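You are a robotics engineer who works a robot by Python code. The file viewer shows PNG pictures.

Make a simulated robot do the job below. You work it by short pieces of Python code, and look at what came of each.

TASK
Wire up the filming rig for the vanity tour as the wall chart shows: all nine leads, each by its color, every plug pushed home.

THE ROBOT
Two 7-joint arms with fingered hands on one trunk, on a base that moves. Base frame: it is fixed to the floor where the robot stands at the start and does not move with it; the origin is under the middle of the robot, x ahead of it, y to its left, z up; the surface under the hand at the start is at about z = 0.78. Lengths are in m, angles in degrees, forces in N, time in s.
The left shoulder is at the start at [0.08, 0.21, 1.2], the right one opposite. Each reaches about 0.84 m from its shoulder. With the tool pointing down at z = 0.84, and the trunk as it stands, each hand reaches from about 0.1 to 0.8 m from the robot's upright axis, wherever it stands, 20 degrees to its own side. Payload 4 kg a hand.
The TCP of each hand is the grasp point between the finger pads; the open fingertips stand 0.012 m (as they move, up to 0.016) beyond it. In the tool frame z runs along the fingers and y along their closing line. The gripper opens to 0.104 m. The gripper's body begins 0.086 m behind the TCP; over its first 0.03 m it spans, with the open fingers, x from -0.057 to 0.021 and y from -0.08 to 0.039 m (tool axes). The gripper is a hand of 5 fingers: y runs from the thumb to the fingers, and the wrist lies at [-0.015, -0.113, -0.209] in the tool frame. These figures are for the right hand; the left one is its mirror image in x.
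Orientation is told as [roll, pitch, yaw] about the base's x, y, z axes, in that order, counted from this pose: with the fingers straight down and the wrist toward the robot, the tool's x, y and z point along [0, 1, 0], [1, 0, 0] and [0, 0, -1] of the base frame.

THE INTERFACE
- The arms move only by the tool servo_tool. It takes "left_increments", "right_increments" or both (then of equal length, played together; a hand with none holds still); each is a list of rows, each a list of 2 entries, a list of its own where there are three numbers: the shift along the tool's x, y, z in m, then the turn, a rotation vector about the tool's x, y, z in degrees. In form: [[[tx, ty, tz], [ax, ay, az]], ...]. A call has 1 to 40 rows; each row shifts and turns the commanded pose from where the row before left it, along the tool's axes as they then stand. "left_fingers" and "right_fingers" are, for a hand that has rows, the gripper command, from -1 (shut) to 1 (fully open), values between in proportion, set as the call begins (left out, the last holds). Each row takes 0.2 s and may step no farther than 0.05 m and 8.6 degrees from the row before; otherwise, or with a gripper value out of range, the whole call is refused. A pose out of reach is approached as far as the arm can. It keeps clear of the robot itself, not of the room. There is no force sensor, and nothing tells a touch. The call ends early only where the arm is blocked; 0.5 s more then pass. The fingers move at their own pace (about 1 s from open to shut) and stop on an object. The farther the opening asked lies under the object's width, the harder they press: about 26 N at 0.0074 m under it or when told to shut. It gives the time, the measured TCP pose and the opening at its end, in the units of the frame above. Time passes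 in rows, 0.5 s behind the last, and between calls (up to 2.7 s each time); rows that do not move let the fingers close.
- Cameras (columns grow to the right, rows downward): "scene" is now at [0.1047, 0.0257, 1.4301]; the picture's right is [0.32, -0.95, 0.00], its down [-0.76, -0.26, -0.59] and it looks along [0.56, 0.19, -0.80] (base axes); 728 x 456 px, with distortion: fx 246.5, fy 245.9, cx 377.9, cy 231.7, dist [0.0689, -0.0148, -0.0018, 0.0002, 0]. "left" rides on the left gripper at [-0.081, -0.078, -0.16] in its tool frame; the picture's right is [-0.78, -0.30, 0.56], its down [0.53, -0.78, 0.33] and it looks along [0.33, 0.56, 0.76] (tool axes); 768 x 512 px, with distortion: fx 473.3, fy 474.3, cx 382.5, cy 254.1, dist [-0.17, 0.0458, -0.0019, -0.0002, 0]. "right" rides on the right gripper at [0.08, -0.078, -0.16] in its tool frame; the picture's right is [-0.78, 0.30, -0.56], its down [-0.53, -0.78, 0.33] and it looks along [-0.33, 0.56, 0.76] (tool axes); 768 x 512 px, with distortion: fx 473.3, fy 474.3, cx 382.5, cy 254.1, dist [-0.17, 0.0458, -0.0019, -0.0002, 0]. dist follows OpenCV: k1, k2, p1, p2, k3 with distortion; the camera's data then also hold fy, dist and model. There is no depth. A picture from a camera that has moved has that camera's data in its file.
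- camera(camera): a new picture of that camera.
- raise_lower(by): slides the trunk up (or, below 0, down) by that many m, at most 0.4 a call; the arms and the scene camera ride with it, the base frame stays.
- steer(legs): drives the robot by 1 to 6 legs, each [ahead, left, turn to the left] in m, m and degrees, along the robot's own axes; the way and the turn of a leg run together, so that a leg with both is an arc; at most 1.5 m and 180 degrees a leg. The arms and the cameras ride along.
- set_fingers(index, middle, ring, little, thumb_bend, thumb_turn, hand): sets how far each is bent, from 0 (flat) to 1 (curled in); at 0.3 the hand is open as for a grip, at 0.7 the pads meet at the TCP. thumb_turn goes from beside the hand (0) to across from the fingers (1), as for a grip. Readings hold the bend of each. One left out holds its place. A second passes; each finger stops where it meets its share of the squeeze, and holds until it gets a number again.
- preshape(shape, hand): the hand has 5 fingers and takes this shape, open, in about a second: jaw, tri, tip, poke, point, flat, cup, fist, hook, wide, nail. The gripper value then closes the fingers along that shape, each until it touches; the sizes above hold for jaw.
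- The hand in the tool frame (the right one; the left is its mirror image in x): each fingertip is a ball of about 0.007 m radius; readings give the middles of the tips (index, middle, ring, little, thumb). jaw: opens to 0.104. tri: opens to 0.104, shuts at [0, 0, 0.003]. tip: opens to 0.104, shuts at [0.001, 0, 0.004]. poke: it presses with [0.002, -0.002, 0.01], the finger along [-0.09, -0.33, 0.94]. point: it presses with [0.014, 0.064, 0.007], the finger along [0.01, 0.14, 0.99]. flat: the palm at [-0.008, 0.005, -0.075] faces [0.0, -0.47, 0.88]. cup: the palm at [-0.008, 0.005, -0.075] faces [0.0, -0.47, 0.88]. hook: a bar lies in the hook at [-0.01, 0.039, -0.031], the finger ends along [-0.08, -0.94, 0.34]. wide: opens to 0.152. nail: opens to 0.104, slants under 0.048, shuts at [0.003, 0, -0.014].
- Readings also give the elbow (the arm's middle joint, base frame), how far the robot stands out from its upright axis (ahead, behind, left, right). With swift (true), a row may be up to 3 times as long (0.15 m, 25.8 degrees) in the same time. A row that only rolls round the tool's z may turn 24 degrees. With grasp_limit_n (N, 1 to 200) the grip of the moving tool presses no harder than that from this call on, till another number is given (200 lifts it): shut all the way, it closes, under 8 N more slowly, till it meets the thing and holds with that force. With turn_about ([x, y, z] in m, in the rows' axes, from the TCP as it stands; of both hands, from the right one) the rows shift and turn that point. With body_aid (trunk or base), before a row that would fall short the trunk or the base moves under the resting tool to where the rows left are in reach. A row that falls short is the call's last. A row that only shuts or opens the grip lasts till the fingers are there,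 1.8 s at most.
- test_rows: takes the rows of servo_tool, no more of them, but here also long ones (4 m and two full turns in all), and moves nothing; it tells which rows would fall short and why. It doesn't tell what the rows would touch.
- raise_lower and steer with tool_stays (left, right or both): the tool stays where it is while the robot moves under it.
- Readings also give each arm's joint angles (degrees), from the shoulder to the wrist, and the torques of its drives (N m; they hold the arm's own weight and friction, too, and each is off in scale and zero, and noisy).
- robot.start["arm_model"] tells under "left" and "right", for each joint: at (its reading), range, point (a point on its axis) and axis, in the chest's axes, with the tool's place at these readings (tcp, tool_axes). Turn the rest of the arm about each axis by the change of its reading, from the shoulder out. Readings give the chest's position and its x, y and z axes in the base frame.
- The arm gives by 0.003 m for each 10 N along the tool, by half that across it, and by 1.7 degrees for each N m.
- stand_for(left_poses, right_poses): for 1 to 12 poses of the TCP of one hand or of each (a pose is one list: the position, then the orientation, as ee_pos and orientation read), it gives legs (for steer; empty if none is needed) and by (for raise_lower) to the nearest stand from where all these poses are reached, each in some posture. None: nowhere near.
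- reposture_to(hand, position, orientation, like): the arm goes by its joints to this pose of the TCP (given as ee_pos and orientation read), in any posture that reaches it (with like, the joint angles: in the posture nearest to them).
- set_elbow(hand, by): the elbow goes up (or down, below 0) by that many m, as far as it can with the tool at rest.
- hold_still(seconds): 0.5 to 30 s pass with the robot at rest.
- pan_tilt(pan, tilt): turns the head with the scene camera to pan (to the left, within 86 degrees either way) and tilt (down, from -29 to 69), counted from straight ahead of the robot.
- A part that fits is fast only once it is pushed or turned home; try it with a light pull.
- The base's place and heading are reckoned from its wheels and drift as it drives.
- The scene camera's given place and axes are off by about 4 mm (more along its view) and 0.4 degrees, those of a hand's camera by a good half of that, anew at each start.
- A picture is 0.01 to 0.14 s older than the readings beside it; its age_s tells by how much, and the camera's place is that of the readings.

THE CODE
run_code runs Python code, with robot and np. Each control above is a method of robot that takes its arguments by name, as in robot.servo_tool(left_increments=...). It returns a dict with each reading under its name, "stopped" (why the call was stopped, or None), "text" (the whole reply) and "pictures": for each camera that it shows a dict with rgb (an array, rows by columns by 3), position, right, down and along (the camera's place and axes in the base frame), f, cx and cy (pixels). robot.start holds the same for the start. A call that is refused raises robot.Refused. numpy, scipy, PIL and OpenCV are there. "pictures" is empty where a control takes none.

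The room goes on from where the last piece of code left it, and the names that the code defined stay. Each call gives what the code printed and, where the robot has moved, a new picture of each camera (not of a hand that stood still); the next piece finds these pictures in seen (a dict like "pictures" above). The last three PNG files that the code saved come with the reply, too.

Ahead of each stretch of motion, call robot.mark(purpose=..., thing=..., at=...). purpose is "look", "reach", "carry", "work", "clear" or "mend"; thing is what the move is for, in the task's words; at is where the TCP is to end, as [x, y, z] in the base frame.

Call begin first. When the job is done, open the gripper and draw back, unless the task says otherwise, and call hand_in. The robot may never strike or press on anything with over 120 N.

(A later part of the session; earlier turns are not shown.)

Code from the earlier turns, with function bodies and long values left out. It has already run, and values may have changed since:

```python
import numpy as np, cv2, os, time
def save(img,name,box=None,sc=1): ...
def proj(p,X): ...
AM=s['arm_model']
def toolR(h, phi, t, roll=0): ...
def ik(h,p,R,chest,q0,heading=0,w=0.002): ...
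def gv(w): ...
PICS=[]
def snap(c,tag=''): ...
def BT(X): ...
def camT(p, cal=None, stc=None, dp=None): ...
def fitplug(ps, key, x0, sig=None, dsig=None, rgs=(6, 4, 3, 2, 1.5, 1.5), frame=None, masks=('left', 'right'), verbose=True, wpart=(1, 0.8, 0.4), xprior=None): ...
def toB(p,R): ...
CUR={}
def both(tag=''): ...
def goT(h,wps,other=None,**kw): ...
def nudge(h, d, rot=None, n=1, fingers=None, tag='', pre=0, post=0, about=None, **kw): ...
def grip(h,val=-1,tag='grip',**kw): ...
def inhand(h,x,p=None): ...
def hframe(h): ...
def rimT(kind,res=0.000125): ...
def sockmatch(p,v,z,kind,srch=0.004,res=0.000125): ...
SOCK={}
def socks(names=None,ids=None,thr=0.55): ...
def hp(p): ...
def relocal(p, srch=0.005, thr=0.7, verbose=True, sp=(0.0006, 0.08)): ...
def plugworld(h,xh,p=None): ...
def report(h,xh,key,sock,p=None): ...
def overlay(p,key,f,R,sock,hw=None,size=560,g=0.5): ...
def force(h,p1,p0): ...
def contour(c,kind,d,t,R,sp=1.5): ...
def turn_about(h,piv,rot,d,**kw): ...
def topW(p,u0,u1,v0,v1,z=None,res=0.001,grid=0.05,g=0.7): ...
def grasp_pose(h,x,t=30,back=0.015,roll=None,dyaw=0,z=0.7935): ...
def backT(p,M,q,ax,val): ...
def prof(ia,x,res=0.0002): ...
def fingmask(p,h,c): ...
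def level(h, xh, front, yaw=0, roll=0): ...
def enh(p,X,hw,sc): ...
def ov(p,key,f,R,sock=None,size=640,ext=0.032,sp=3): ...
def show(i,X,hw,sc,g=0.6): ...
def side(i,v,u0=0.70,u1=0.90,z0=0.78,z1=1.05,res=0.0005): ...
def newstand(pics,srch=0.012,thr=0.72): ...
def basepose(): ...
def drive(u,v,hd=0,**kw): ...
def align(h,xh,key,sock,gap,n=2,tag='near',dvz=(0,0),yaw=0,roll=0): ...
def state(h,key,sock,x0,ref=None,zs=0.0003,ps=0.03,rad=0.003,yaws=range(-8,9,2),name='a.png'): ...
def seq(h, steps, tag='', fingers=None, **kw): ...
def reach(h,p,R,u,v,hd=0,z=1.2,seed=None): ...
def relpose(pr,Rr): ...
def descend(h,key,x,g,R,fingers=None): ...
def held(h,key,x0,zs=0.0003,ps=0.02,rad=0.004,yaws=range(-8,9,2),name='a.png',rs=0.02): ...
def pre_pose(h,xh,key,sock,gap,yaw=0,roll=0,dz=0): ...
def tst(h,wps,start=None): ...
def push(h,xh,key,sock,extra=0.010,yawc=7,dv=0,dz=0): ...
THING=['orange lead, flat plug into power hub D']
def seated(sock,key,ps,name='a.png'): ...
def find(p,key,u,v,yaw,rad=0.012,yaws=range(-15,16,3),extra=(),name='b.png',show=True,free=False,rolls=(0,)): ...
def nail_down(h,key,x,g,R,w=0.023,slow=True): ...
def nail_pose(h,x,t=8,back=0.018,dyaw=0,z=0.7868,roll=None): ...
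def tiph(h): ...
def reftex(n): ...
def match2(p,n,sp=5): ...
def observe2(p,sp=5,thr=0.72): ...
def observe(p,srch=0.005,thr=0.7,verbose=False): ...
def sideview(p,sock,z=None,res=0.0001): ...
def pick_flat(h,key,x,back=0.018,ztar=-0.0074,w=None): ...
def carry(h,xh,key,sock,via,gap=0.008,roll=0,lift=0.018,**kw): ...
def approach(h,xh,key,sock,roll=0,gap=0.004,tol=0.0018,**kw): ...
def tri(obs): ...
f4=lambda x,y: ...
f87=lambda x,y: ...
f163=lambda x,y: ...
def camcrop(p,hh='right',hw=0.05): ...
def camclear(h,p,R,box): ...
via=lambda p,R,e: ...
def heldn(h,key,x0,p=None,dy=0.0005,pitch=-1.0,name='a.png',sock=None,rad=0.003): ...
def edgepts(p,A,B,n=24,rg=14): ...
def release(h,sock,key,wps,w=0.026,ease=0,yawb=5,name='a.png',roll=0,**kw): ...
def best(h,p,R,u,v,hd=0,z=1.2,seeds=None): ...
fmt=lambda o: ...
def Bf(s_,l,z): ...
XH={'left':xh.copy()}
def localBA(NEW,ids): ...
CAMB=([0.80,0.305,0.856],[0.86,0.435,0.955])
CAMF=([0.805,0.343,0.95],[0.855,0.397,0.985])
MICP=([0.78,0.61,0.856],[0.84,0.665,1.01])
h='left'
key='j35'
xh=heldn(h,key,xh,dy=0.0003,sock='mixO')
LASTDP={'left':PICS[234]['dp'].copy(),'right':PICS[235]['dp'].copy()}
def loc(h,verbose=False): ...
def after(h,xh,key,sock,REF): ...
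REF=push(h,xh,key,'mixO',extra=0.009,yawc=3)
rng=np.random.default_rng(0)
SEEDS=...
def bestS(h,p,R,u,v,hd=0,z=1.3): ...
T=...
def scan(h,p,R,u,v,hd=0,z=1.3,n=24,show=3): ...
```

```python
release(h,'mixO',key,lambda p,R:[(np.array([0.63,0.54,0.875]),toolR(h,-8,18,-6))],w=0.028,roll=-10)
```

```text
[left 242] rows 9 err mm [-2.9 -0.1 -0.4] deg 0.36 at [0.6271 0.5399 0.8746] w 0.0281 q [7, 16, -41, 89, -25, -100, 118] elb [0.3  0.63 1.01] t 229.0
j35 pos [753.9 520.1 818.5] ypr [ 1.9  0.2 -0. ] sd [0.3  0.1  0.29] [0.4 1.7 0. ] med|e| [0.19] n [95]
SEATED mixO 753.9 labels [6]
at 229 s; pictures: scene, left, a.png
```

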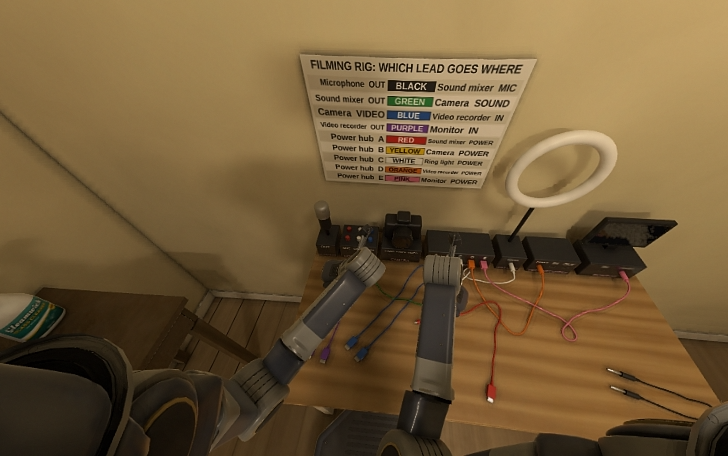

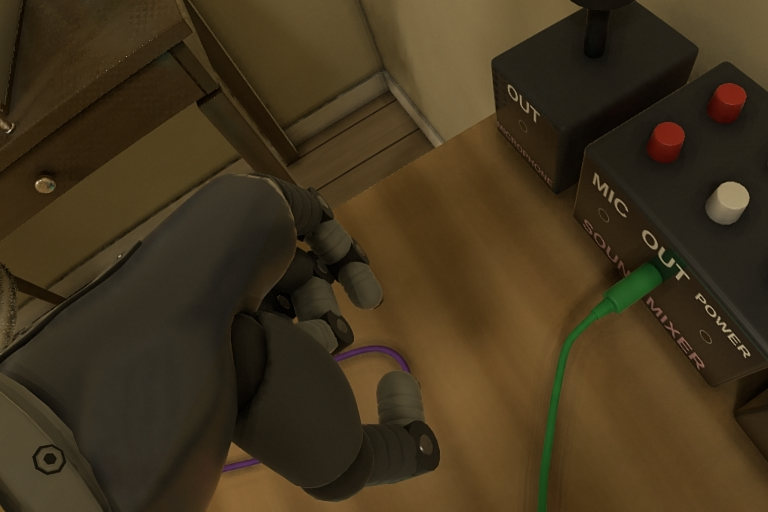

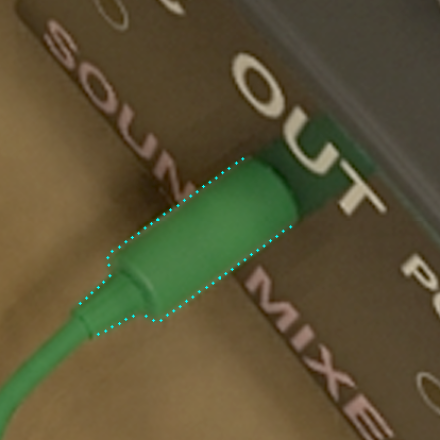

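```python
THING[0]='green lead, second plug into Camera SOUND'
robot.mark(purpose="carry",thing='green lead, second plug to Camera SOUND',at=toB(SOCK['camS']+[-0.02,0,-0.012],np.eye(3))[0].tolist())
ub,vb,hb=basepose()
r=drive(ub,vb,20)
a,b=both('stand');newstand([a,b]);print(hp(a)[0],hp(b)[0],r['stands out'])
h='right';xh=heldn(h,key,XH['right'])
```

```text
leg [ 0.     0.    20.273] base now [ 0.154  0.399 20.727] t 230.6
 pic 245 right 5 labels, med res 0.07 dp [-0.   0.   0.1]
stand 7 [ 2.  -1.3] -0.18
[0.5474 0.6951 0.8754] [0.6047 0.4243 0.8881] [0.483, 0.27, 0.294, 0.288]
j35 pos [18.8  3.1 10.9] ypr [ 1.5 -1.   2. ] sd [0.08 0.1  0.1 ] [0.4 0.2 0. ] med|e| [0.35] n [90]
  pinch at [ 0.6  2.6 10.6] tips mid [ 0.6  2.1 14.4]
at 231 s; pictures: scene, right, left, a.png
```

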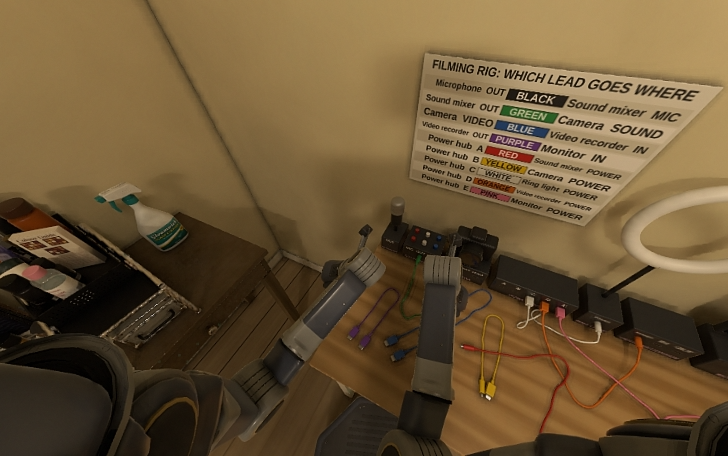

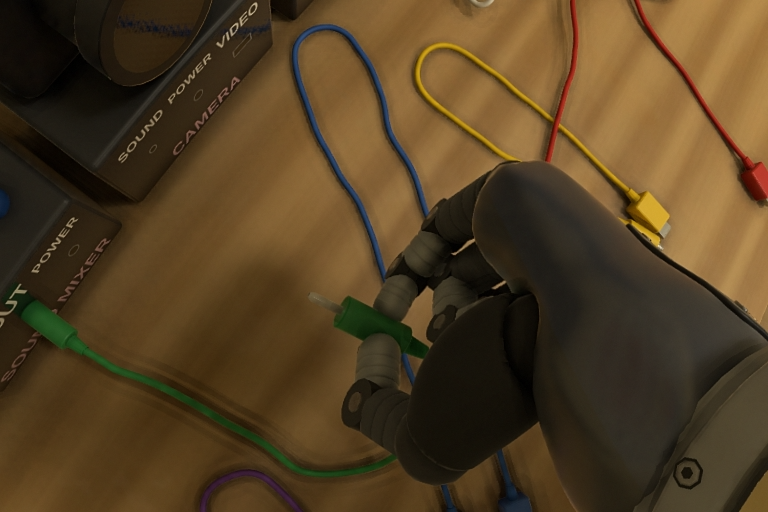

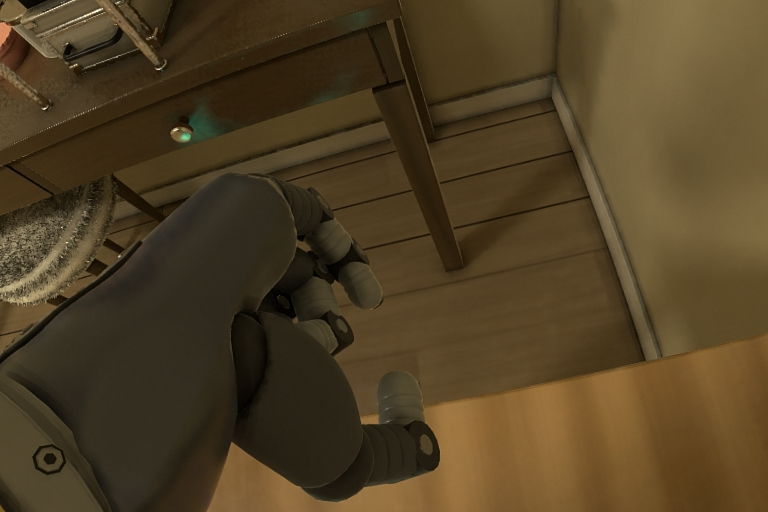

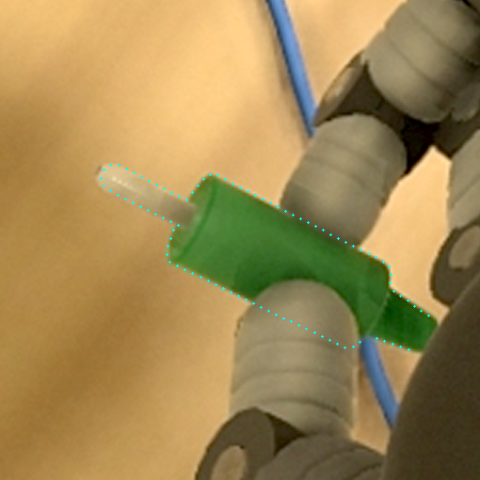

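```python
LASTDP['right']=CUR['right']['dp'].copy();ROLL=4
e2=pre_pose(h,xh,key,'camS',-0.022,roll=ROLL);print([round(camclear(h,*e2,B),3) for B in (CAMB,CAMF,MICP)])
e=pre_pose(h,xh,key,'camS',0.014,roll=ROLL);W=[(e[0]+[-0.035,0,0.015],e[1],0.025),e+(0.012,)];print(tst(h,W+[e2]))
WL=[(np.array([0.50,0.71,0.92]),toolR('left',-50,14,5))]
r=goT(h,W,other=WL,tag='pre');print(loc(h,True),r['left_joint angles'])
xh=heldn(h,key,xh,sock='camS')
```

```text
[np.float64(0.04), np.float64(0.061), np.float64(0.108)]
(9, True, 'every row is in reach')
[right 247] rows 10 err mm [-0.2 -0.5  0.8] deg 0.11 at [0.7074 0.4078 0.8086] w 0.0048 q [-42, 47, 66, 47, -76, -83, 119] elb [0.39 0.43 1.09] t 233.8
pic 247 no labels
0 [22.1, -12.5, -24.3, 117.0, -8.5, -61.6, 24.5]
j35 pos [18.6  3.5 10.6] ypr [ 2.8 -1.   2. ] sd [0.09 0.08 0.1 ] [0.3 0.2 0. ] med|e| [0.22] n [110]
  pinch at [ 0.6  2.6 10.2] tips mid [ 0.6  2.1 14.4]
tip-socket mm [-14.4   0.1   0.4] front gap 27.7 ypr [ 1.1 -0.   6.1]
at 234 s; pictures: scene, right, left, a.png
```

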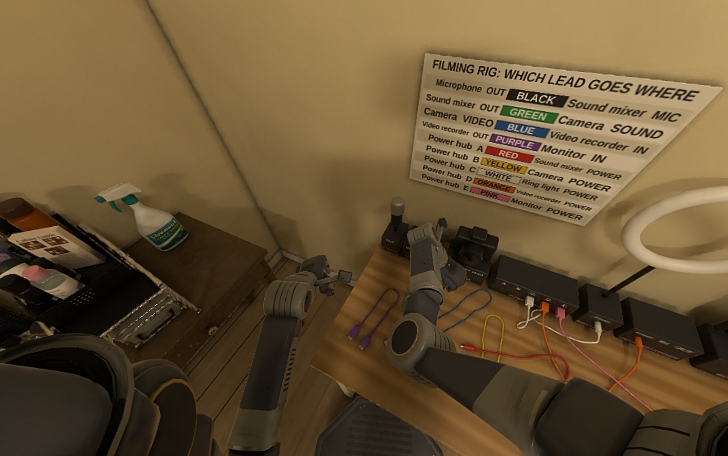

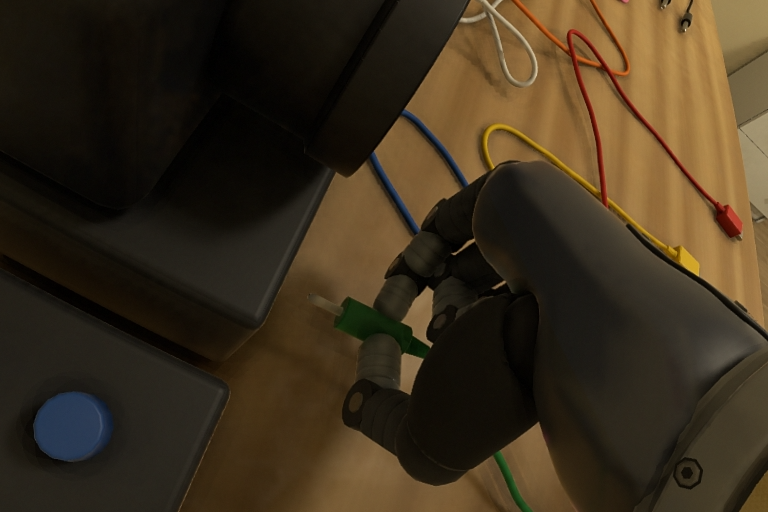

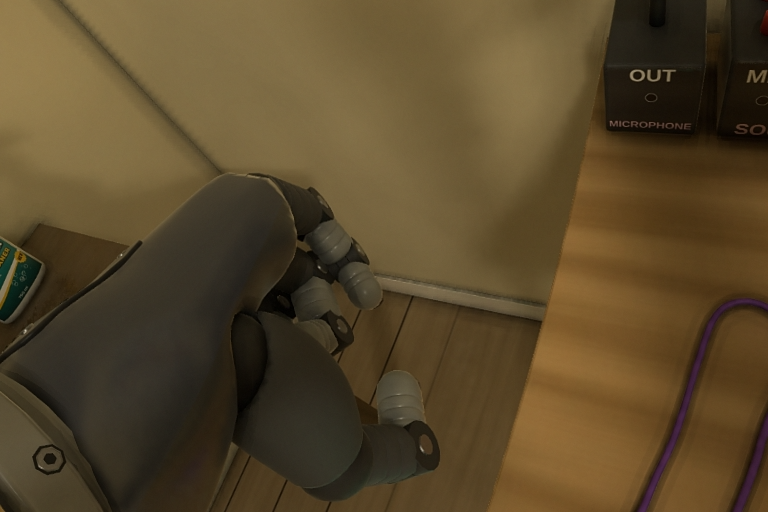

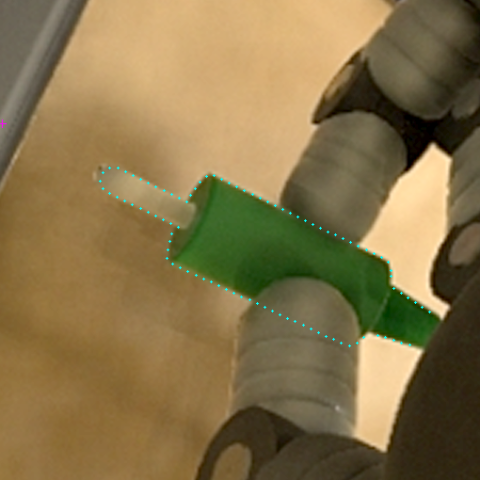

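```python
REF=push(h,xh,key,'camS',extra=0.008,yawc=1)
after(h,xh,key,'camS',REF)
```

```text
tip-socket mm [-14.4   0.1   0.4] front gap 27.7 ypr [ 1.1 -0.   6.1]
[right 249] asked [35.6  1.6 -0.4] moved [29.2  0.4 -0.8] turn [-0.3  0.3 -3.1] at [0.7366 0.4081 0.8078] w 0.0046 t 236.2
force on plug (u,v,z) [11.5  3.   2.6] resid [ 1.09  0.58 -0.39 -0.55  0.08 -0.04 -0.14]
tip-socket mm [14.9 -1.2 -0.6] front gap -1.6 ypr [-2.   0.3  5.8]
tips [[4.1000000000000005, 8.8, -13.0], [-0.3, -11.6, -15.100000000000001]]
at 236 s; pictures: scene, right, a.png
```

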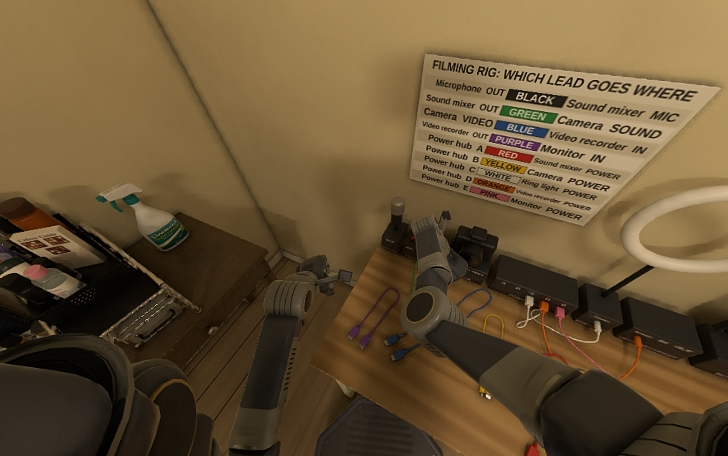

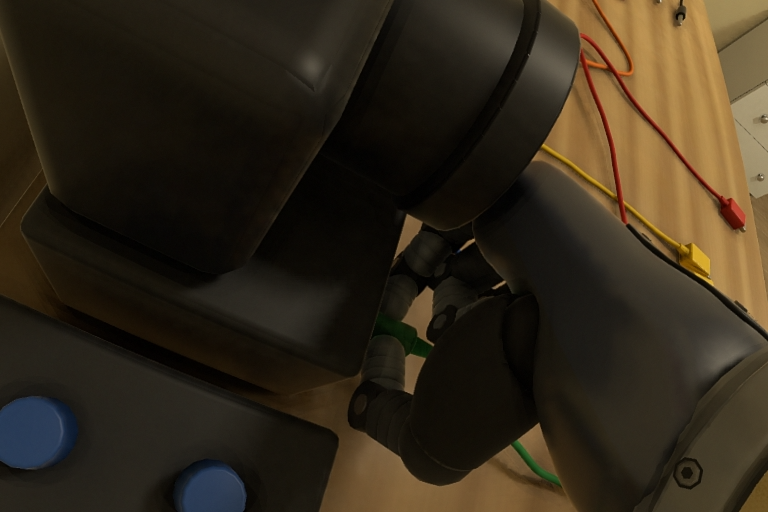

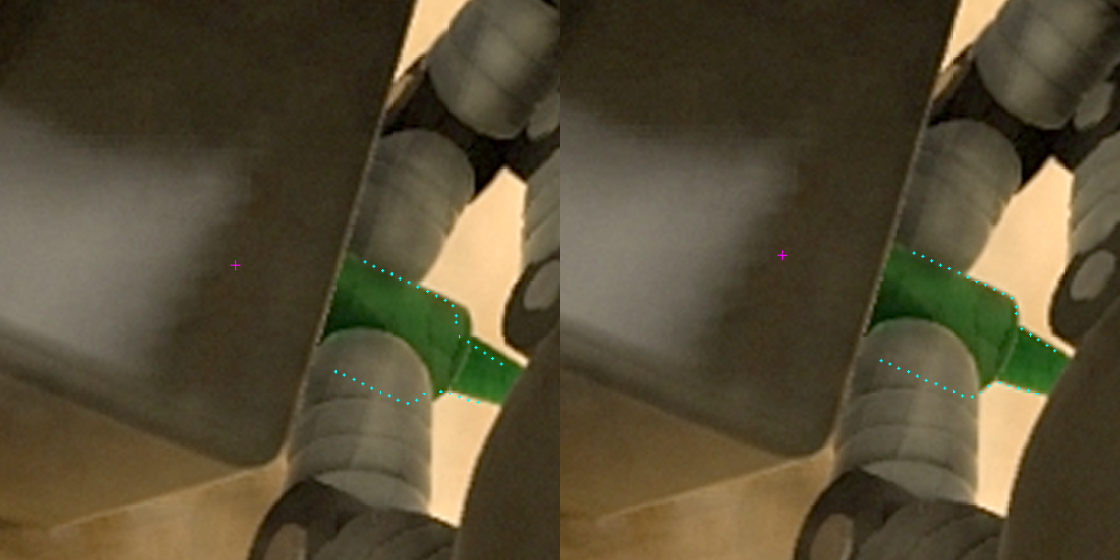

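```python
seq(h,[([-0.0105,0,0],[0,0,2],3,SOCK['camS'])],tag='pull');loc(h);force(h,CUR[h],REF);off,_=report(h,xh,key,'camS')
assert off[0]>0.0115
def release(h,sock,key,wps,w=0.026,name='a.png',roll=0,bk=0.009,**kw):
    up=np.array([0,-np.sin(np.radians(roll)),np.cos(np.radians(roll))])
    p,R=hp(CUR[h]);W=[(p+0.0008*up,R,0.0003),(p+[-bk,0,0]+0.028*up,R,0.012)]+wps(p,R)
    robot.mark(purpose="clear",thing=THING[0].split(' into')[0],at=toB(W[-1][0],np.eye(3))[0].tolist())
    r=goT(h,W,fingers=gv(w),tag='off',**kw);loc(h)
    return seated(sock,key,[CUR[h]],name)
release(h,'camS',key,lambda p,R:[(np.array([0.635,0.37,0.865]),toolR(h,25,14,0))],w=0.026,roll=4,bk=0.012)
s=snap('scene');save(topW(s,0.30,0.80,0.0,0.70,res=0.0007),'b.png')
```

```text
[right 251] asked [-10.4  -0.6   0. ] moved [-0.4 -0.5  1.8] turn [-0.  -0.8  2.3] at [0.7362 0.4076 0.8096] w 0.0043 t 237.1
force on plug (u,v,z) [-2.2  1.6  1.8] resid [-0.16  0.24  0.53  0.08 -0.06  0.03 -0.01]
tip-socket mm [14.3 -0.5  1.7] front gap -1.0 ypr [ 0.3 -0.5  5.8]
[right 253] rows 10 err mm [-2.   0.7 -1.7] deg 0.43 at [0.633  0.3707 0.8633] w 0.0262 q [-85, 20, 78, 92, -57, -84, 96] elb [0.25 0.32 1.02] t 240.4
j35 pos [753.9 410.4 818.4] ypr [-0.5 -0.2 -0. ] sd [0.31 0.11 0.29] [0.5 1.6 0. ] med|e| [0.21] n [99]
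SEATED camS 753.9 labels [10]
at 240 s; pictures: scene, right, a.png, b.png
```

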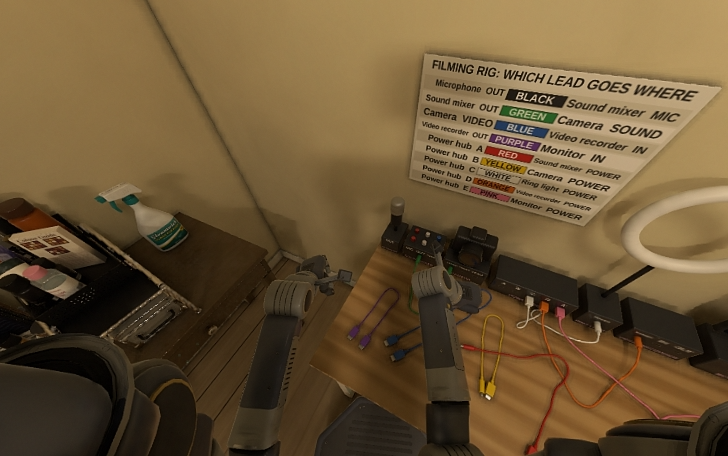

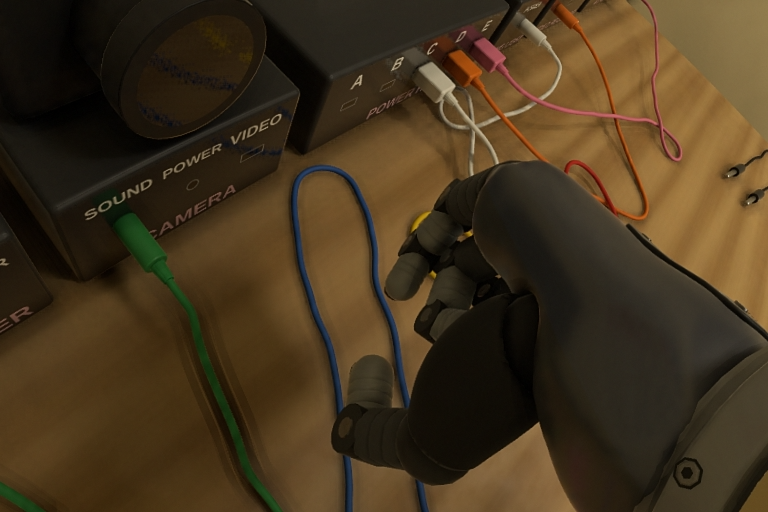

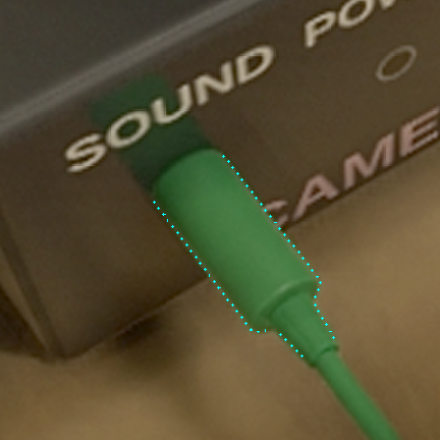

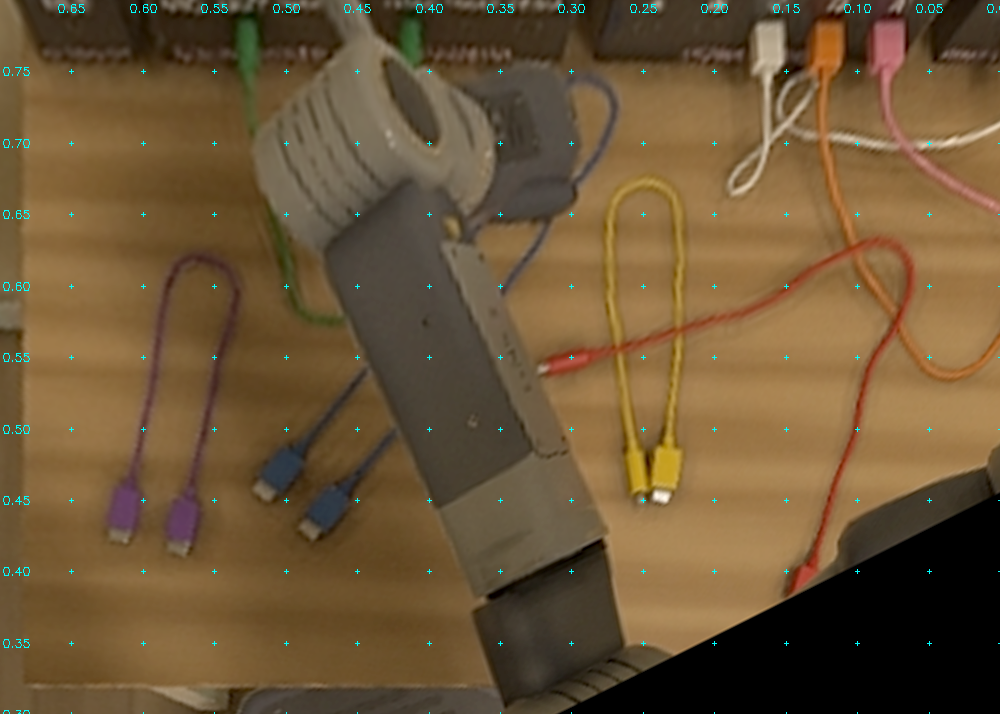

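```python
key='bar'
for i in (233,245,247,249):
    p=PICS[i];uv=proj(camT(p),[0.543,0.305,0.785])[0];print(i,uv.round())
x=np.array([0.539,0.316,0.785,np.radians(103),0,0])
g,R=nail_pose(h,x,back=0.020)
W=[(np.array([0.59,0.33,0.85]),toolR(h,62,10,0)),(g+[0,0,0.04],R,0.02)]
W2=[(g,R),(g+[0,0,0.05],R),(np.array([0.61,0.40,0.88]),toolR(h,45,10,6)),(np.array([0.70,0.478,0.815]),toolR(h,0,8,14))]
print(tst(h,W),tst(h,W+W2[:1]),tst(h,W+W2))
```

```text
233 [534. 490.]
245 [523. 230.]
247 [616. 304.]
249 [637. 305.]
(12, True, 'every row is in reach') (13, True, 'every row is in reach') (28, True, 'every row is in reach')
at 240 s; pictures: scene
```

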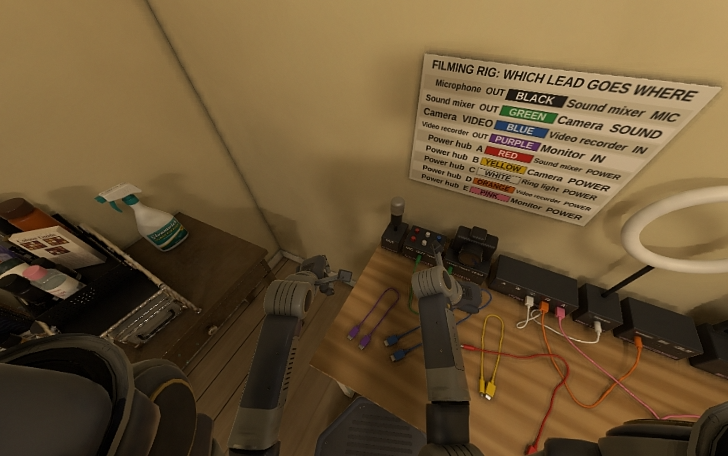

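```python
THING[0]='red lead, round plug into Sound mixer POWER'
robot.mark(purpose="reach",thing='red lead, round plug',at=toB(g,R)[0].tolist())
WL=[(np.array([0.56,0.68,0.93]),toolR('left',-128,10,18))]
goT(h,W,other=WL,test=True)
r=goT(h,W,other=WL,fingers=gv(0.023),tag='hover');print(r['left_joint angles'],BT(r['left_elbow']))
loc(h,True);loc('left',True);x=find(CUR[h],key,x[0],x[1],103,rad=0.008,yaws=range(-12,13,3),name='a.png')
```

```text
12 every row is in reach
left fingertips at the last pose, as now bent (base frame): [[0.491, 0.732, 0.95], [0.47, 0.763, 0.972], [0.475, 0.781, 0.977], [0.479, 0.792, 0.98], [0.455, 0.754, 0.938]]
right fingertips at the last pose, as now bent (base frame): [[0.523, 0.365, 0.829], [0.503, 0.342, 0.859], [0.506, 0.324, 0.866], [0.508, 0.313, 0.87], [0.483, 0.351, 0.828]]
[right 256] rows 12 err mm [0.2 0.2 0.9] deg 0.31 at [0.5442 0.2969 0.8134] w 0.0231 q [-84, -58, 30, 110, -17, -40, 92] elb [ 0.35 -0.03  1.16] t 244.0
[23.1, 17.8, -12.3, 84.7, 58.0, -87.2, -62.3] [0.2019 0.6784 1.0067]
pic 256 right labels 7 shift mm [ 0.   1.8 -0.5] rot [ 0.08 -0.15 -0.05] res 0.28
pic 255 left labels 11 shift mm [-0.1 -0.1 -0.2] rot [-0.01  0.01 -0.  ] res 0.19
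bar pos [537.1 311.7 785.1] ypr [105.2   0.2   0. ] sd [0.15 0.14 0.29] [0.5 0.8 0. ] med|e| [0.19] n [92]
at 244 s; pictures: scene, right, left, a.png
```

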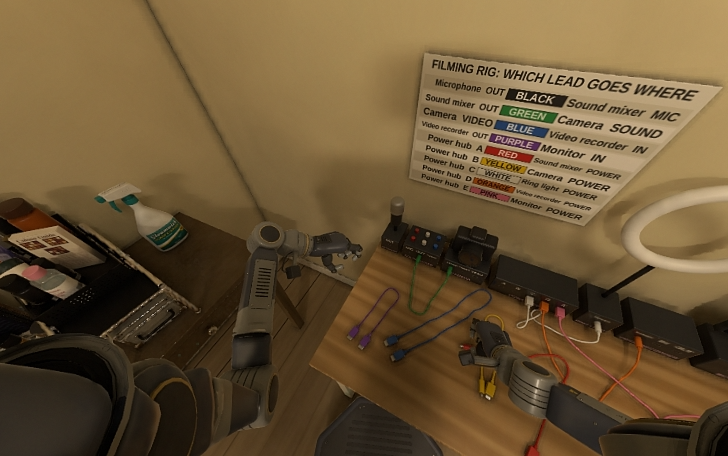

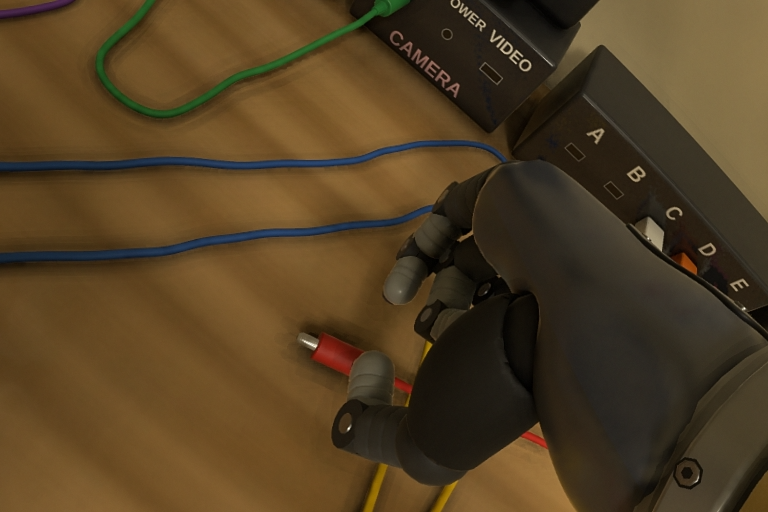

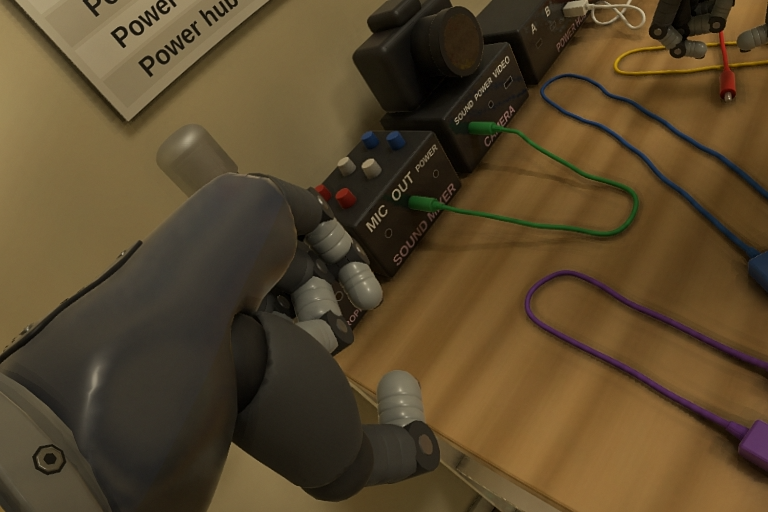

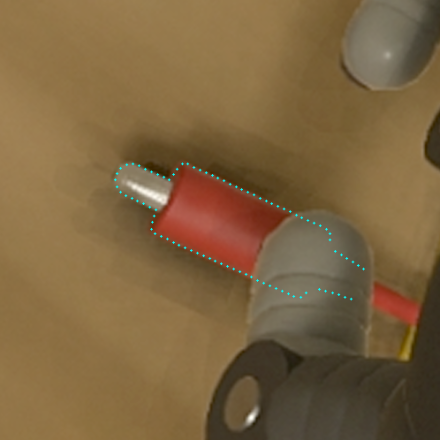

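```python
g,R=nail_pose(h,x,back=0.020,z=0.7872)
p0=dict(CUR[h]);p0['dp']=np.zeros(6);corr=hp(CUR[h])[0]-hp(p0)[0];print('corr',corr*1e3)
H0=CUR[h];x,xh=nail_down(h,key,x,g-corr,R,slow=False);force(h,CUR[h],H0)
```

```text
corr [-0.0291  2.3402 -0.5829]
[right 258] rows 5 err mm [-0.9  1.1  0.1] deg 0.24 at [0.542  0.2913 0.7735] w 0.0231 q [-81, -54, 28, 101, -23, -33, 92] elb [ 0.34 -0.02  1.14] t 245.1
bar pos [536.5 311.8 785.3] ypr [105.7   0.8  -0. ] sd [0.18 0.12 0.28] [0.6 0.9 0. ] med|e| [0.33] n [162]
in hand [20.4  0.1 12. ] [0.2 0.8 2. ] tips [[1.8, 17.4, -13.6], [2.2, -18.8, -14.9]] tq [-0.35, -5.38, 2.03, 6.01, -0.47, 0.21, 0.01] z 0.7733
tip heights [np.float64(0.7876), np.float64(0.7877)]
force on plug (u,v,z) [-2.4 -1.1  1.6] resid [ 0.06 -0.17  0.01 -0.07 -0.01  0.05  0.02]
at 245 s; pictures: scene, right, a.png
```

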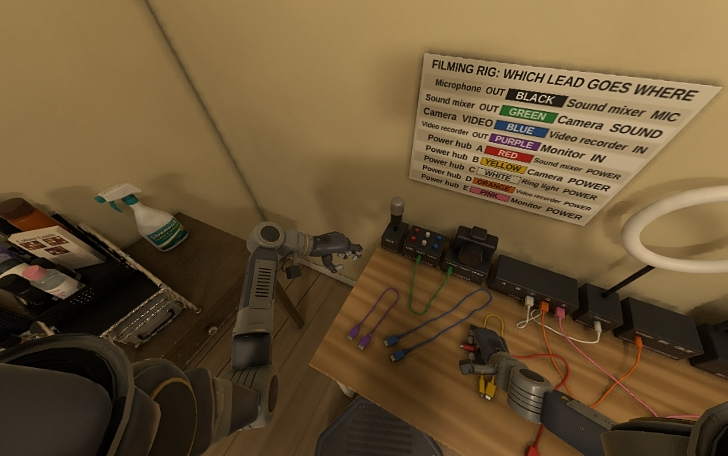

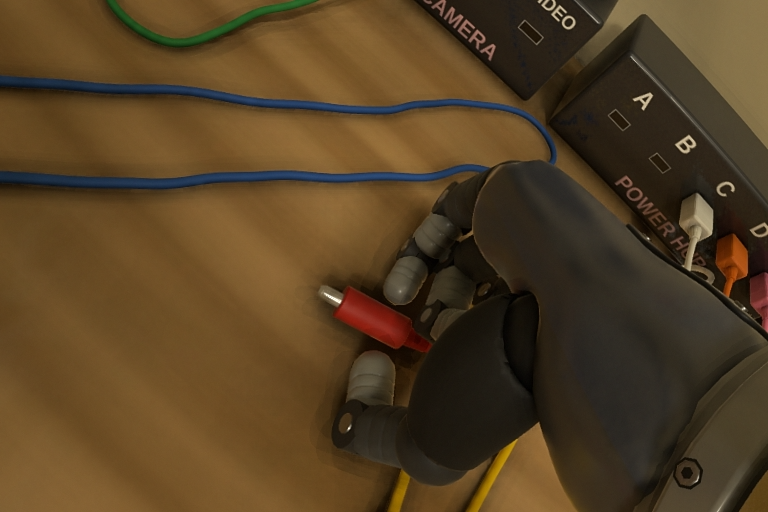

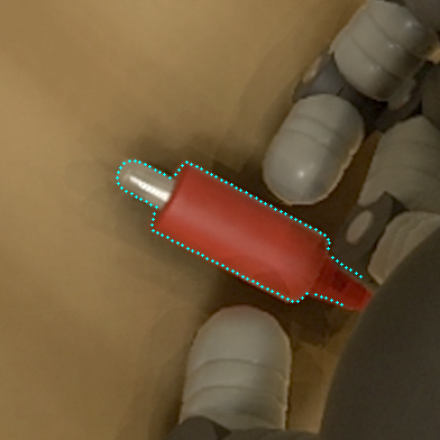

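```python
def nail_take(h,key,x,sock,txt):
    grip(h,grasp_limit_n=5);tiph(h);loc(h)
    xh=held(h,key,inhand(h,x),zs=0.0003,ps=0.02,name=None)
    assert 0.004<CUR[h]['r'][h+'_width']<0.012
    robot.mark(purpose="carry",thing=txt,at=toB(SOCK[sock]+[-0.02,0,-0.012],np.eye(3))[0].tolist())
    nudge(h,[0,0,0.024],n=3,tag='lift')
    assert 0.003<CUR[h]['r'][h+'_width']<0.012
    grip(h,grasp_limit_n=200);loc(h)
    return heldn(h,key,xh,dy=0.0005 if h=='right' else 0.0003)
xh=nail_take(h,key,x,'mixP','red lead, round plug to Sound mixer POWER')
```

```text
[right 260] w 0.0102 tips [[4.0, 11.0, -14.6], [2.9, -13.6, -15.6]] at [0.5419 0.2913 0.7735] tq [-0.28, -4.65, 2.27, 5.84, -0.66, 0.26, 0.03] t 246.2
tip heights [0.7889, 0.7889] [-0.28, -4.65, 2.27, 5.84, -0.66, 0.26, 0.03]
bar pos [20.7  2.8 12.1] ypr [2.7 0.8 2. ] sd [0.15 0.15 0.28] [0.6 1.  0. ] med|e| [0.24] n [118]
   tips [[4.0, 11.0, -14.6], [2.9, -13.6, -15.6]]
[right 262] moved mm [ 1.5 -0.  24. ] turn [-0.  0.  0.] at [0.5434 0.2913 0.7975] w 0.0091 tq [-0.22, -5.35, 2.65, 6.01, -0.6, 0.24, 0.03] t 247.2
[right 264] w 0.0069 tips [[4.8, 8.5, -13.3], [1.9, -12.3, -15.8]] at [0.5435 0.2912 0.7973] tq [-0.22, -5.12, 2.46, 6.02, -0.65, 0.21, 0.03] t 247.9
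bar pos [20.6  4.7 13.2] ypr [ 6.8 -1.   2. ] sd [0.09 0.07 0.1 ] [0.3 0.2 0. ] med|e| [0.17] n [113]
  pinch at [ 1.4  2.4 12.8] tips mid [ 1.3  1.9 14.9]
at 248 s; pictures: scene, right, a.png
```

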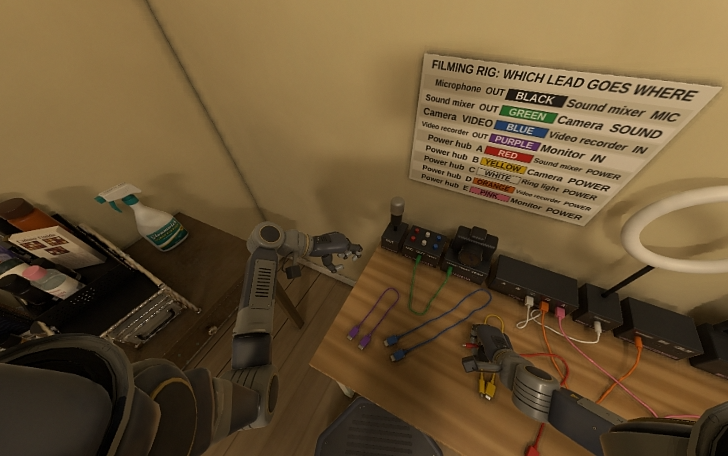

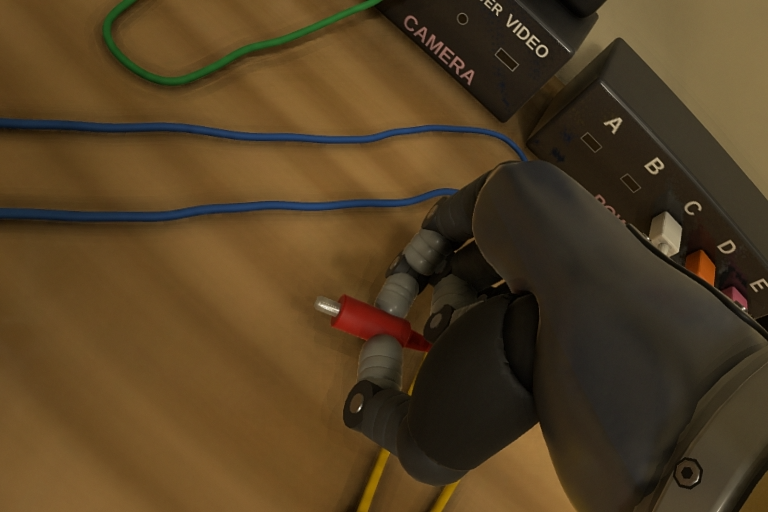

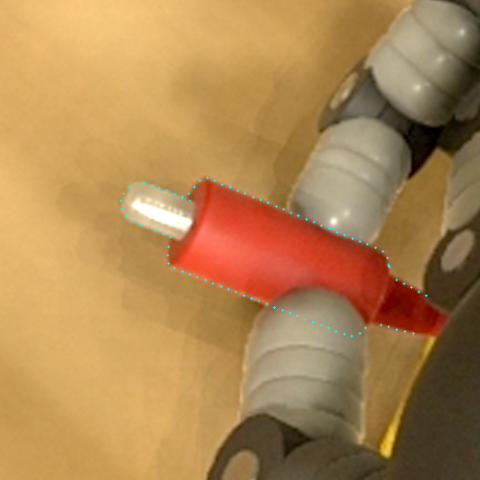

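```python
ROLL=12
e=pre_pose(h,xh,key,'mixP',0.016,roll=ROLL);e2=pre_pose(h,xh,key,'mixP',-0.019,roll=ROLL);p,R=hp(CUR[h])
W=[(p+[0.01,0.02,0.05],toolR(h,92,10,0)),(np.array([0.62,0.41,0.885]),toolR(h,42,10,6)),(e[0]+[-0.02,-0.003,0.03],e[1],0.025),e+(0.012,)]
print(tst(h,W+[e2]),[round(camclear(h,*e2,B),3) for B in (CAMB,CAMF,MICP)])
r=goT(h,W,tag='pre');print(loc(h,True),loc('left',True))
xh=heldn(h,key,xh,sock='mixP',name=None);f,Rp=plugworld(h,xh)
save(np.hstack([ov(CUR[h],key,f,Rp,'mixP',size=560),ov(CUR['left'],key,f,Rp,'mixP',size=560,sp=2)]),'a.png')
```

```text
(20, True, 'every row is in reach') [np.float64(0.075), np.float64(0.102), np.float64(0.069)]
[right 266] rows 20 err mm [-1.8 -3.3 -0.7] deg 0.17 at [0.7053 0.4775 0.8048] w 0.0051 q [-38, 52, 61, 36, -69, -84, 130] elb [0.41 0.43 1.11] t 252.9
pic 266 no labels
pic 265 left labels 6 shift mm [-0.1  0.1 -0.2] rot [-0.04 -0.01 -0.  ] res 0.12
0 6
bar pos [21.2  4.6 12.5] ypr [ 6.4 -1.   2. ] sd [0.12 0.07 0.1 ] [0.3 0.2 0. ] med|e| [0.14] n [108]
  pinch at [ 1.4  2.4 12.2] tips mid [ 1.3  1.9 14.9]
tip-socket mm [-16.4  -3.8  -1.1] front gap 26.1 ypr [-0.4 -0.1 14.1]
at 253 s; pictures: scene, right, a.png
```

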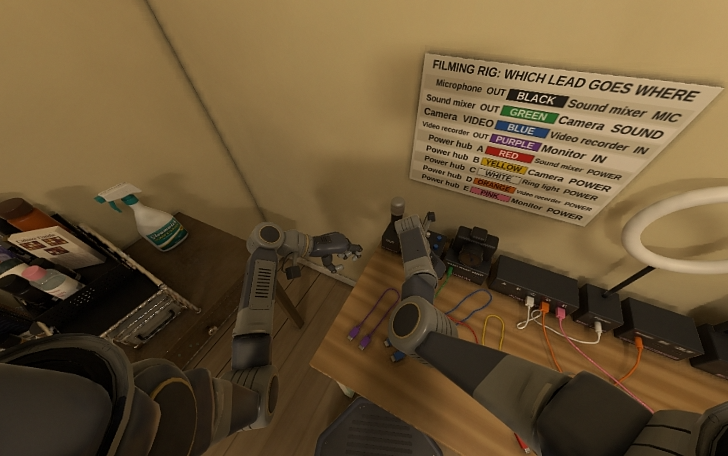

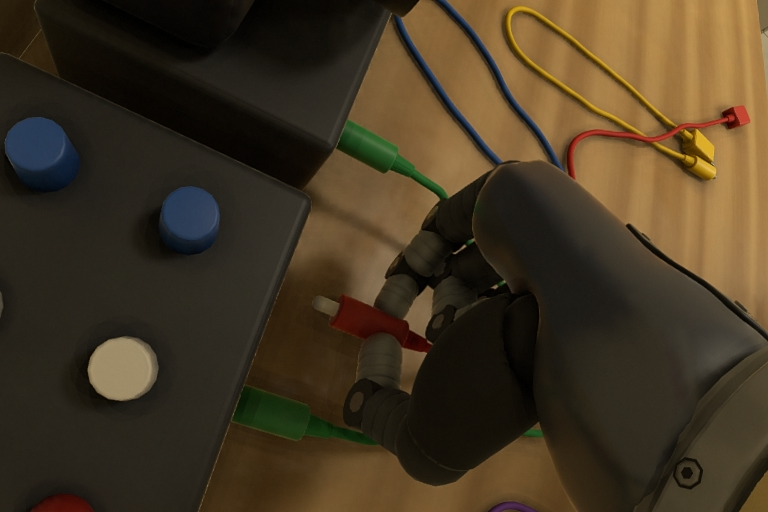

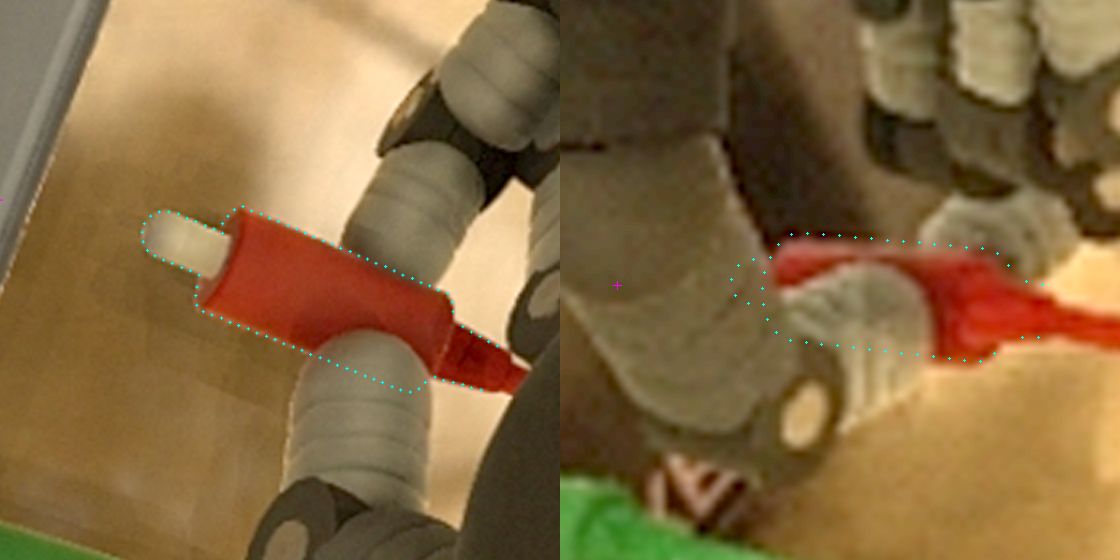

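```python
print(PICS[253]['dp'][:3]*1e3,PICS[245]['dp'][:3]*1e3,LASTDP['right'][:3]*1e3)
CUR[h]['dp']=np.zeros(6);LASTDP['right']=np.zeros(6)
ims=[]
for sk,x0 in (('camS',[0.7539,0.4104,0.8184,np.radians(-0.5),0,0]),('mixO',[0.7539,0.5201,0.8185,np.radians(1.9),0,0])):
    _,_,im=fitplug([CUR[h]],'j35',x0,sig=[.005,.005,.0001,.002,.002,.01],rgs=(6,4,2,1.5));ims.append(im)
report(h,xh,key,'mixP')
x2,_,im=fitplug([CUR[h],CUR['left']],key,xh,sig=[.005,.005,.003,.3,.1,.02],rgs=(2,1.5,1.2),frame=lambda _:hframe(h)(CUR[h]));report(h,x2,key,'mixP')
save(np.vstack([np.hstack(ims),im]),'a.png')
```

```text
[-0.4043  0.5729 -0.8362] [-0.0201  0.0139  0.1194] [-0.5137 -0.5344 -0.34  ]
j35 pos [754.1 409.9 818.4] ypr [-0.5 -0.   0. ] sd [0.14 0.1  0.1 ] [0.1 0.1 0. ] med|e| [0.27] n [103]
j35 pos [753.6 519.5 818.5] ypr [1.8 0.  0. ] sd [0.12 0.05 0.1 ] [0.1 0.1 0. ] med|e| [0.38] n [123]
tip-socket mm [-17.3  -3.5  -1.3] front gap 27.0 ypr [-0.5 -0.  14.1]
bar pos [21.2  4.5 12.3] ypr [ 6.  -0.3  2. ] sd [0.15 0.22 0.46] [0.8 1.5 0. ] med|e| [0.12, 0.4] n [111, 15]
tip-socket mm [-17.3  -3.6  -1.7] front gap 27.0 ypr [-0.6  0.8 14.1]
at 253 s; pictures: a.png
```

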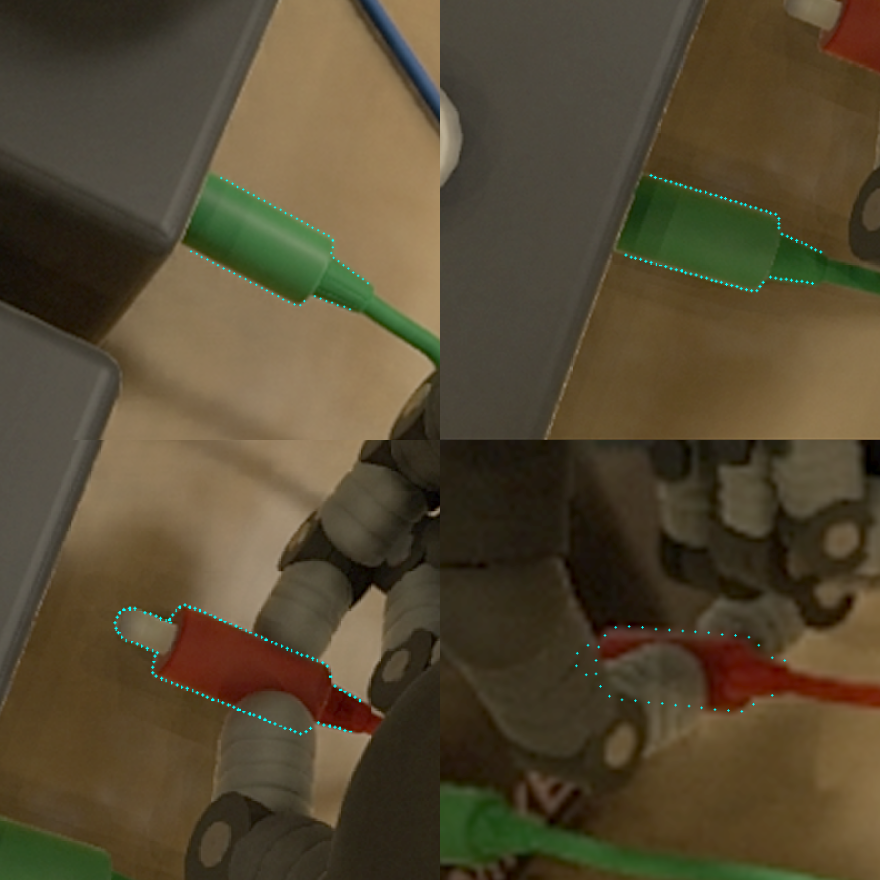

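```python
xh=(xh+x2)/2;LASTDP['right']=np.zeros(6)
robot.mark(purpose="work",thing=THING[0],at=toB(SOCK['mixP']+[-0.02,0,-0.012],np.eye(3))[0].tolist())
align(h,xh,key,'mixP',0.005,n=3,roll=ROLL,dvz=(-0.0005,0));loc(h);loc('left')
report(h,xh,key,'mixP');f,Rp=plugworld(h,xh)
save(np.hstack([ov(CUR[h],key,f,Rp,'mixP',size=560),ov(CUR['left'],key,f,Rp,'mixP',size=560,sp=2)]),'a.png')
```

```text
align by mm [12.4  2.7  1.3] rot [-0.1 -0.4  0.5]
[right 268] moved mm [13.   3.4  1.6] turn [-0.4 -0.2  0.4] at [0.7182 0.4808 0.8065] w 0.0051 tq [0.03, 11.84, -2.79, 4.75, -0.63, -0.21, 0.04] t 254.0
tip-socket mm [-4.4  0.2  0.3] front gap 14.1 ypr [-0.1  0.1 13.7]
at 254 s; pictures: scene, right, a.png
```

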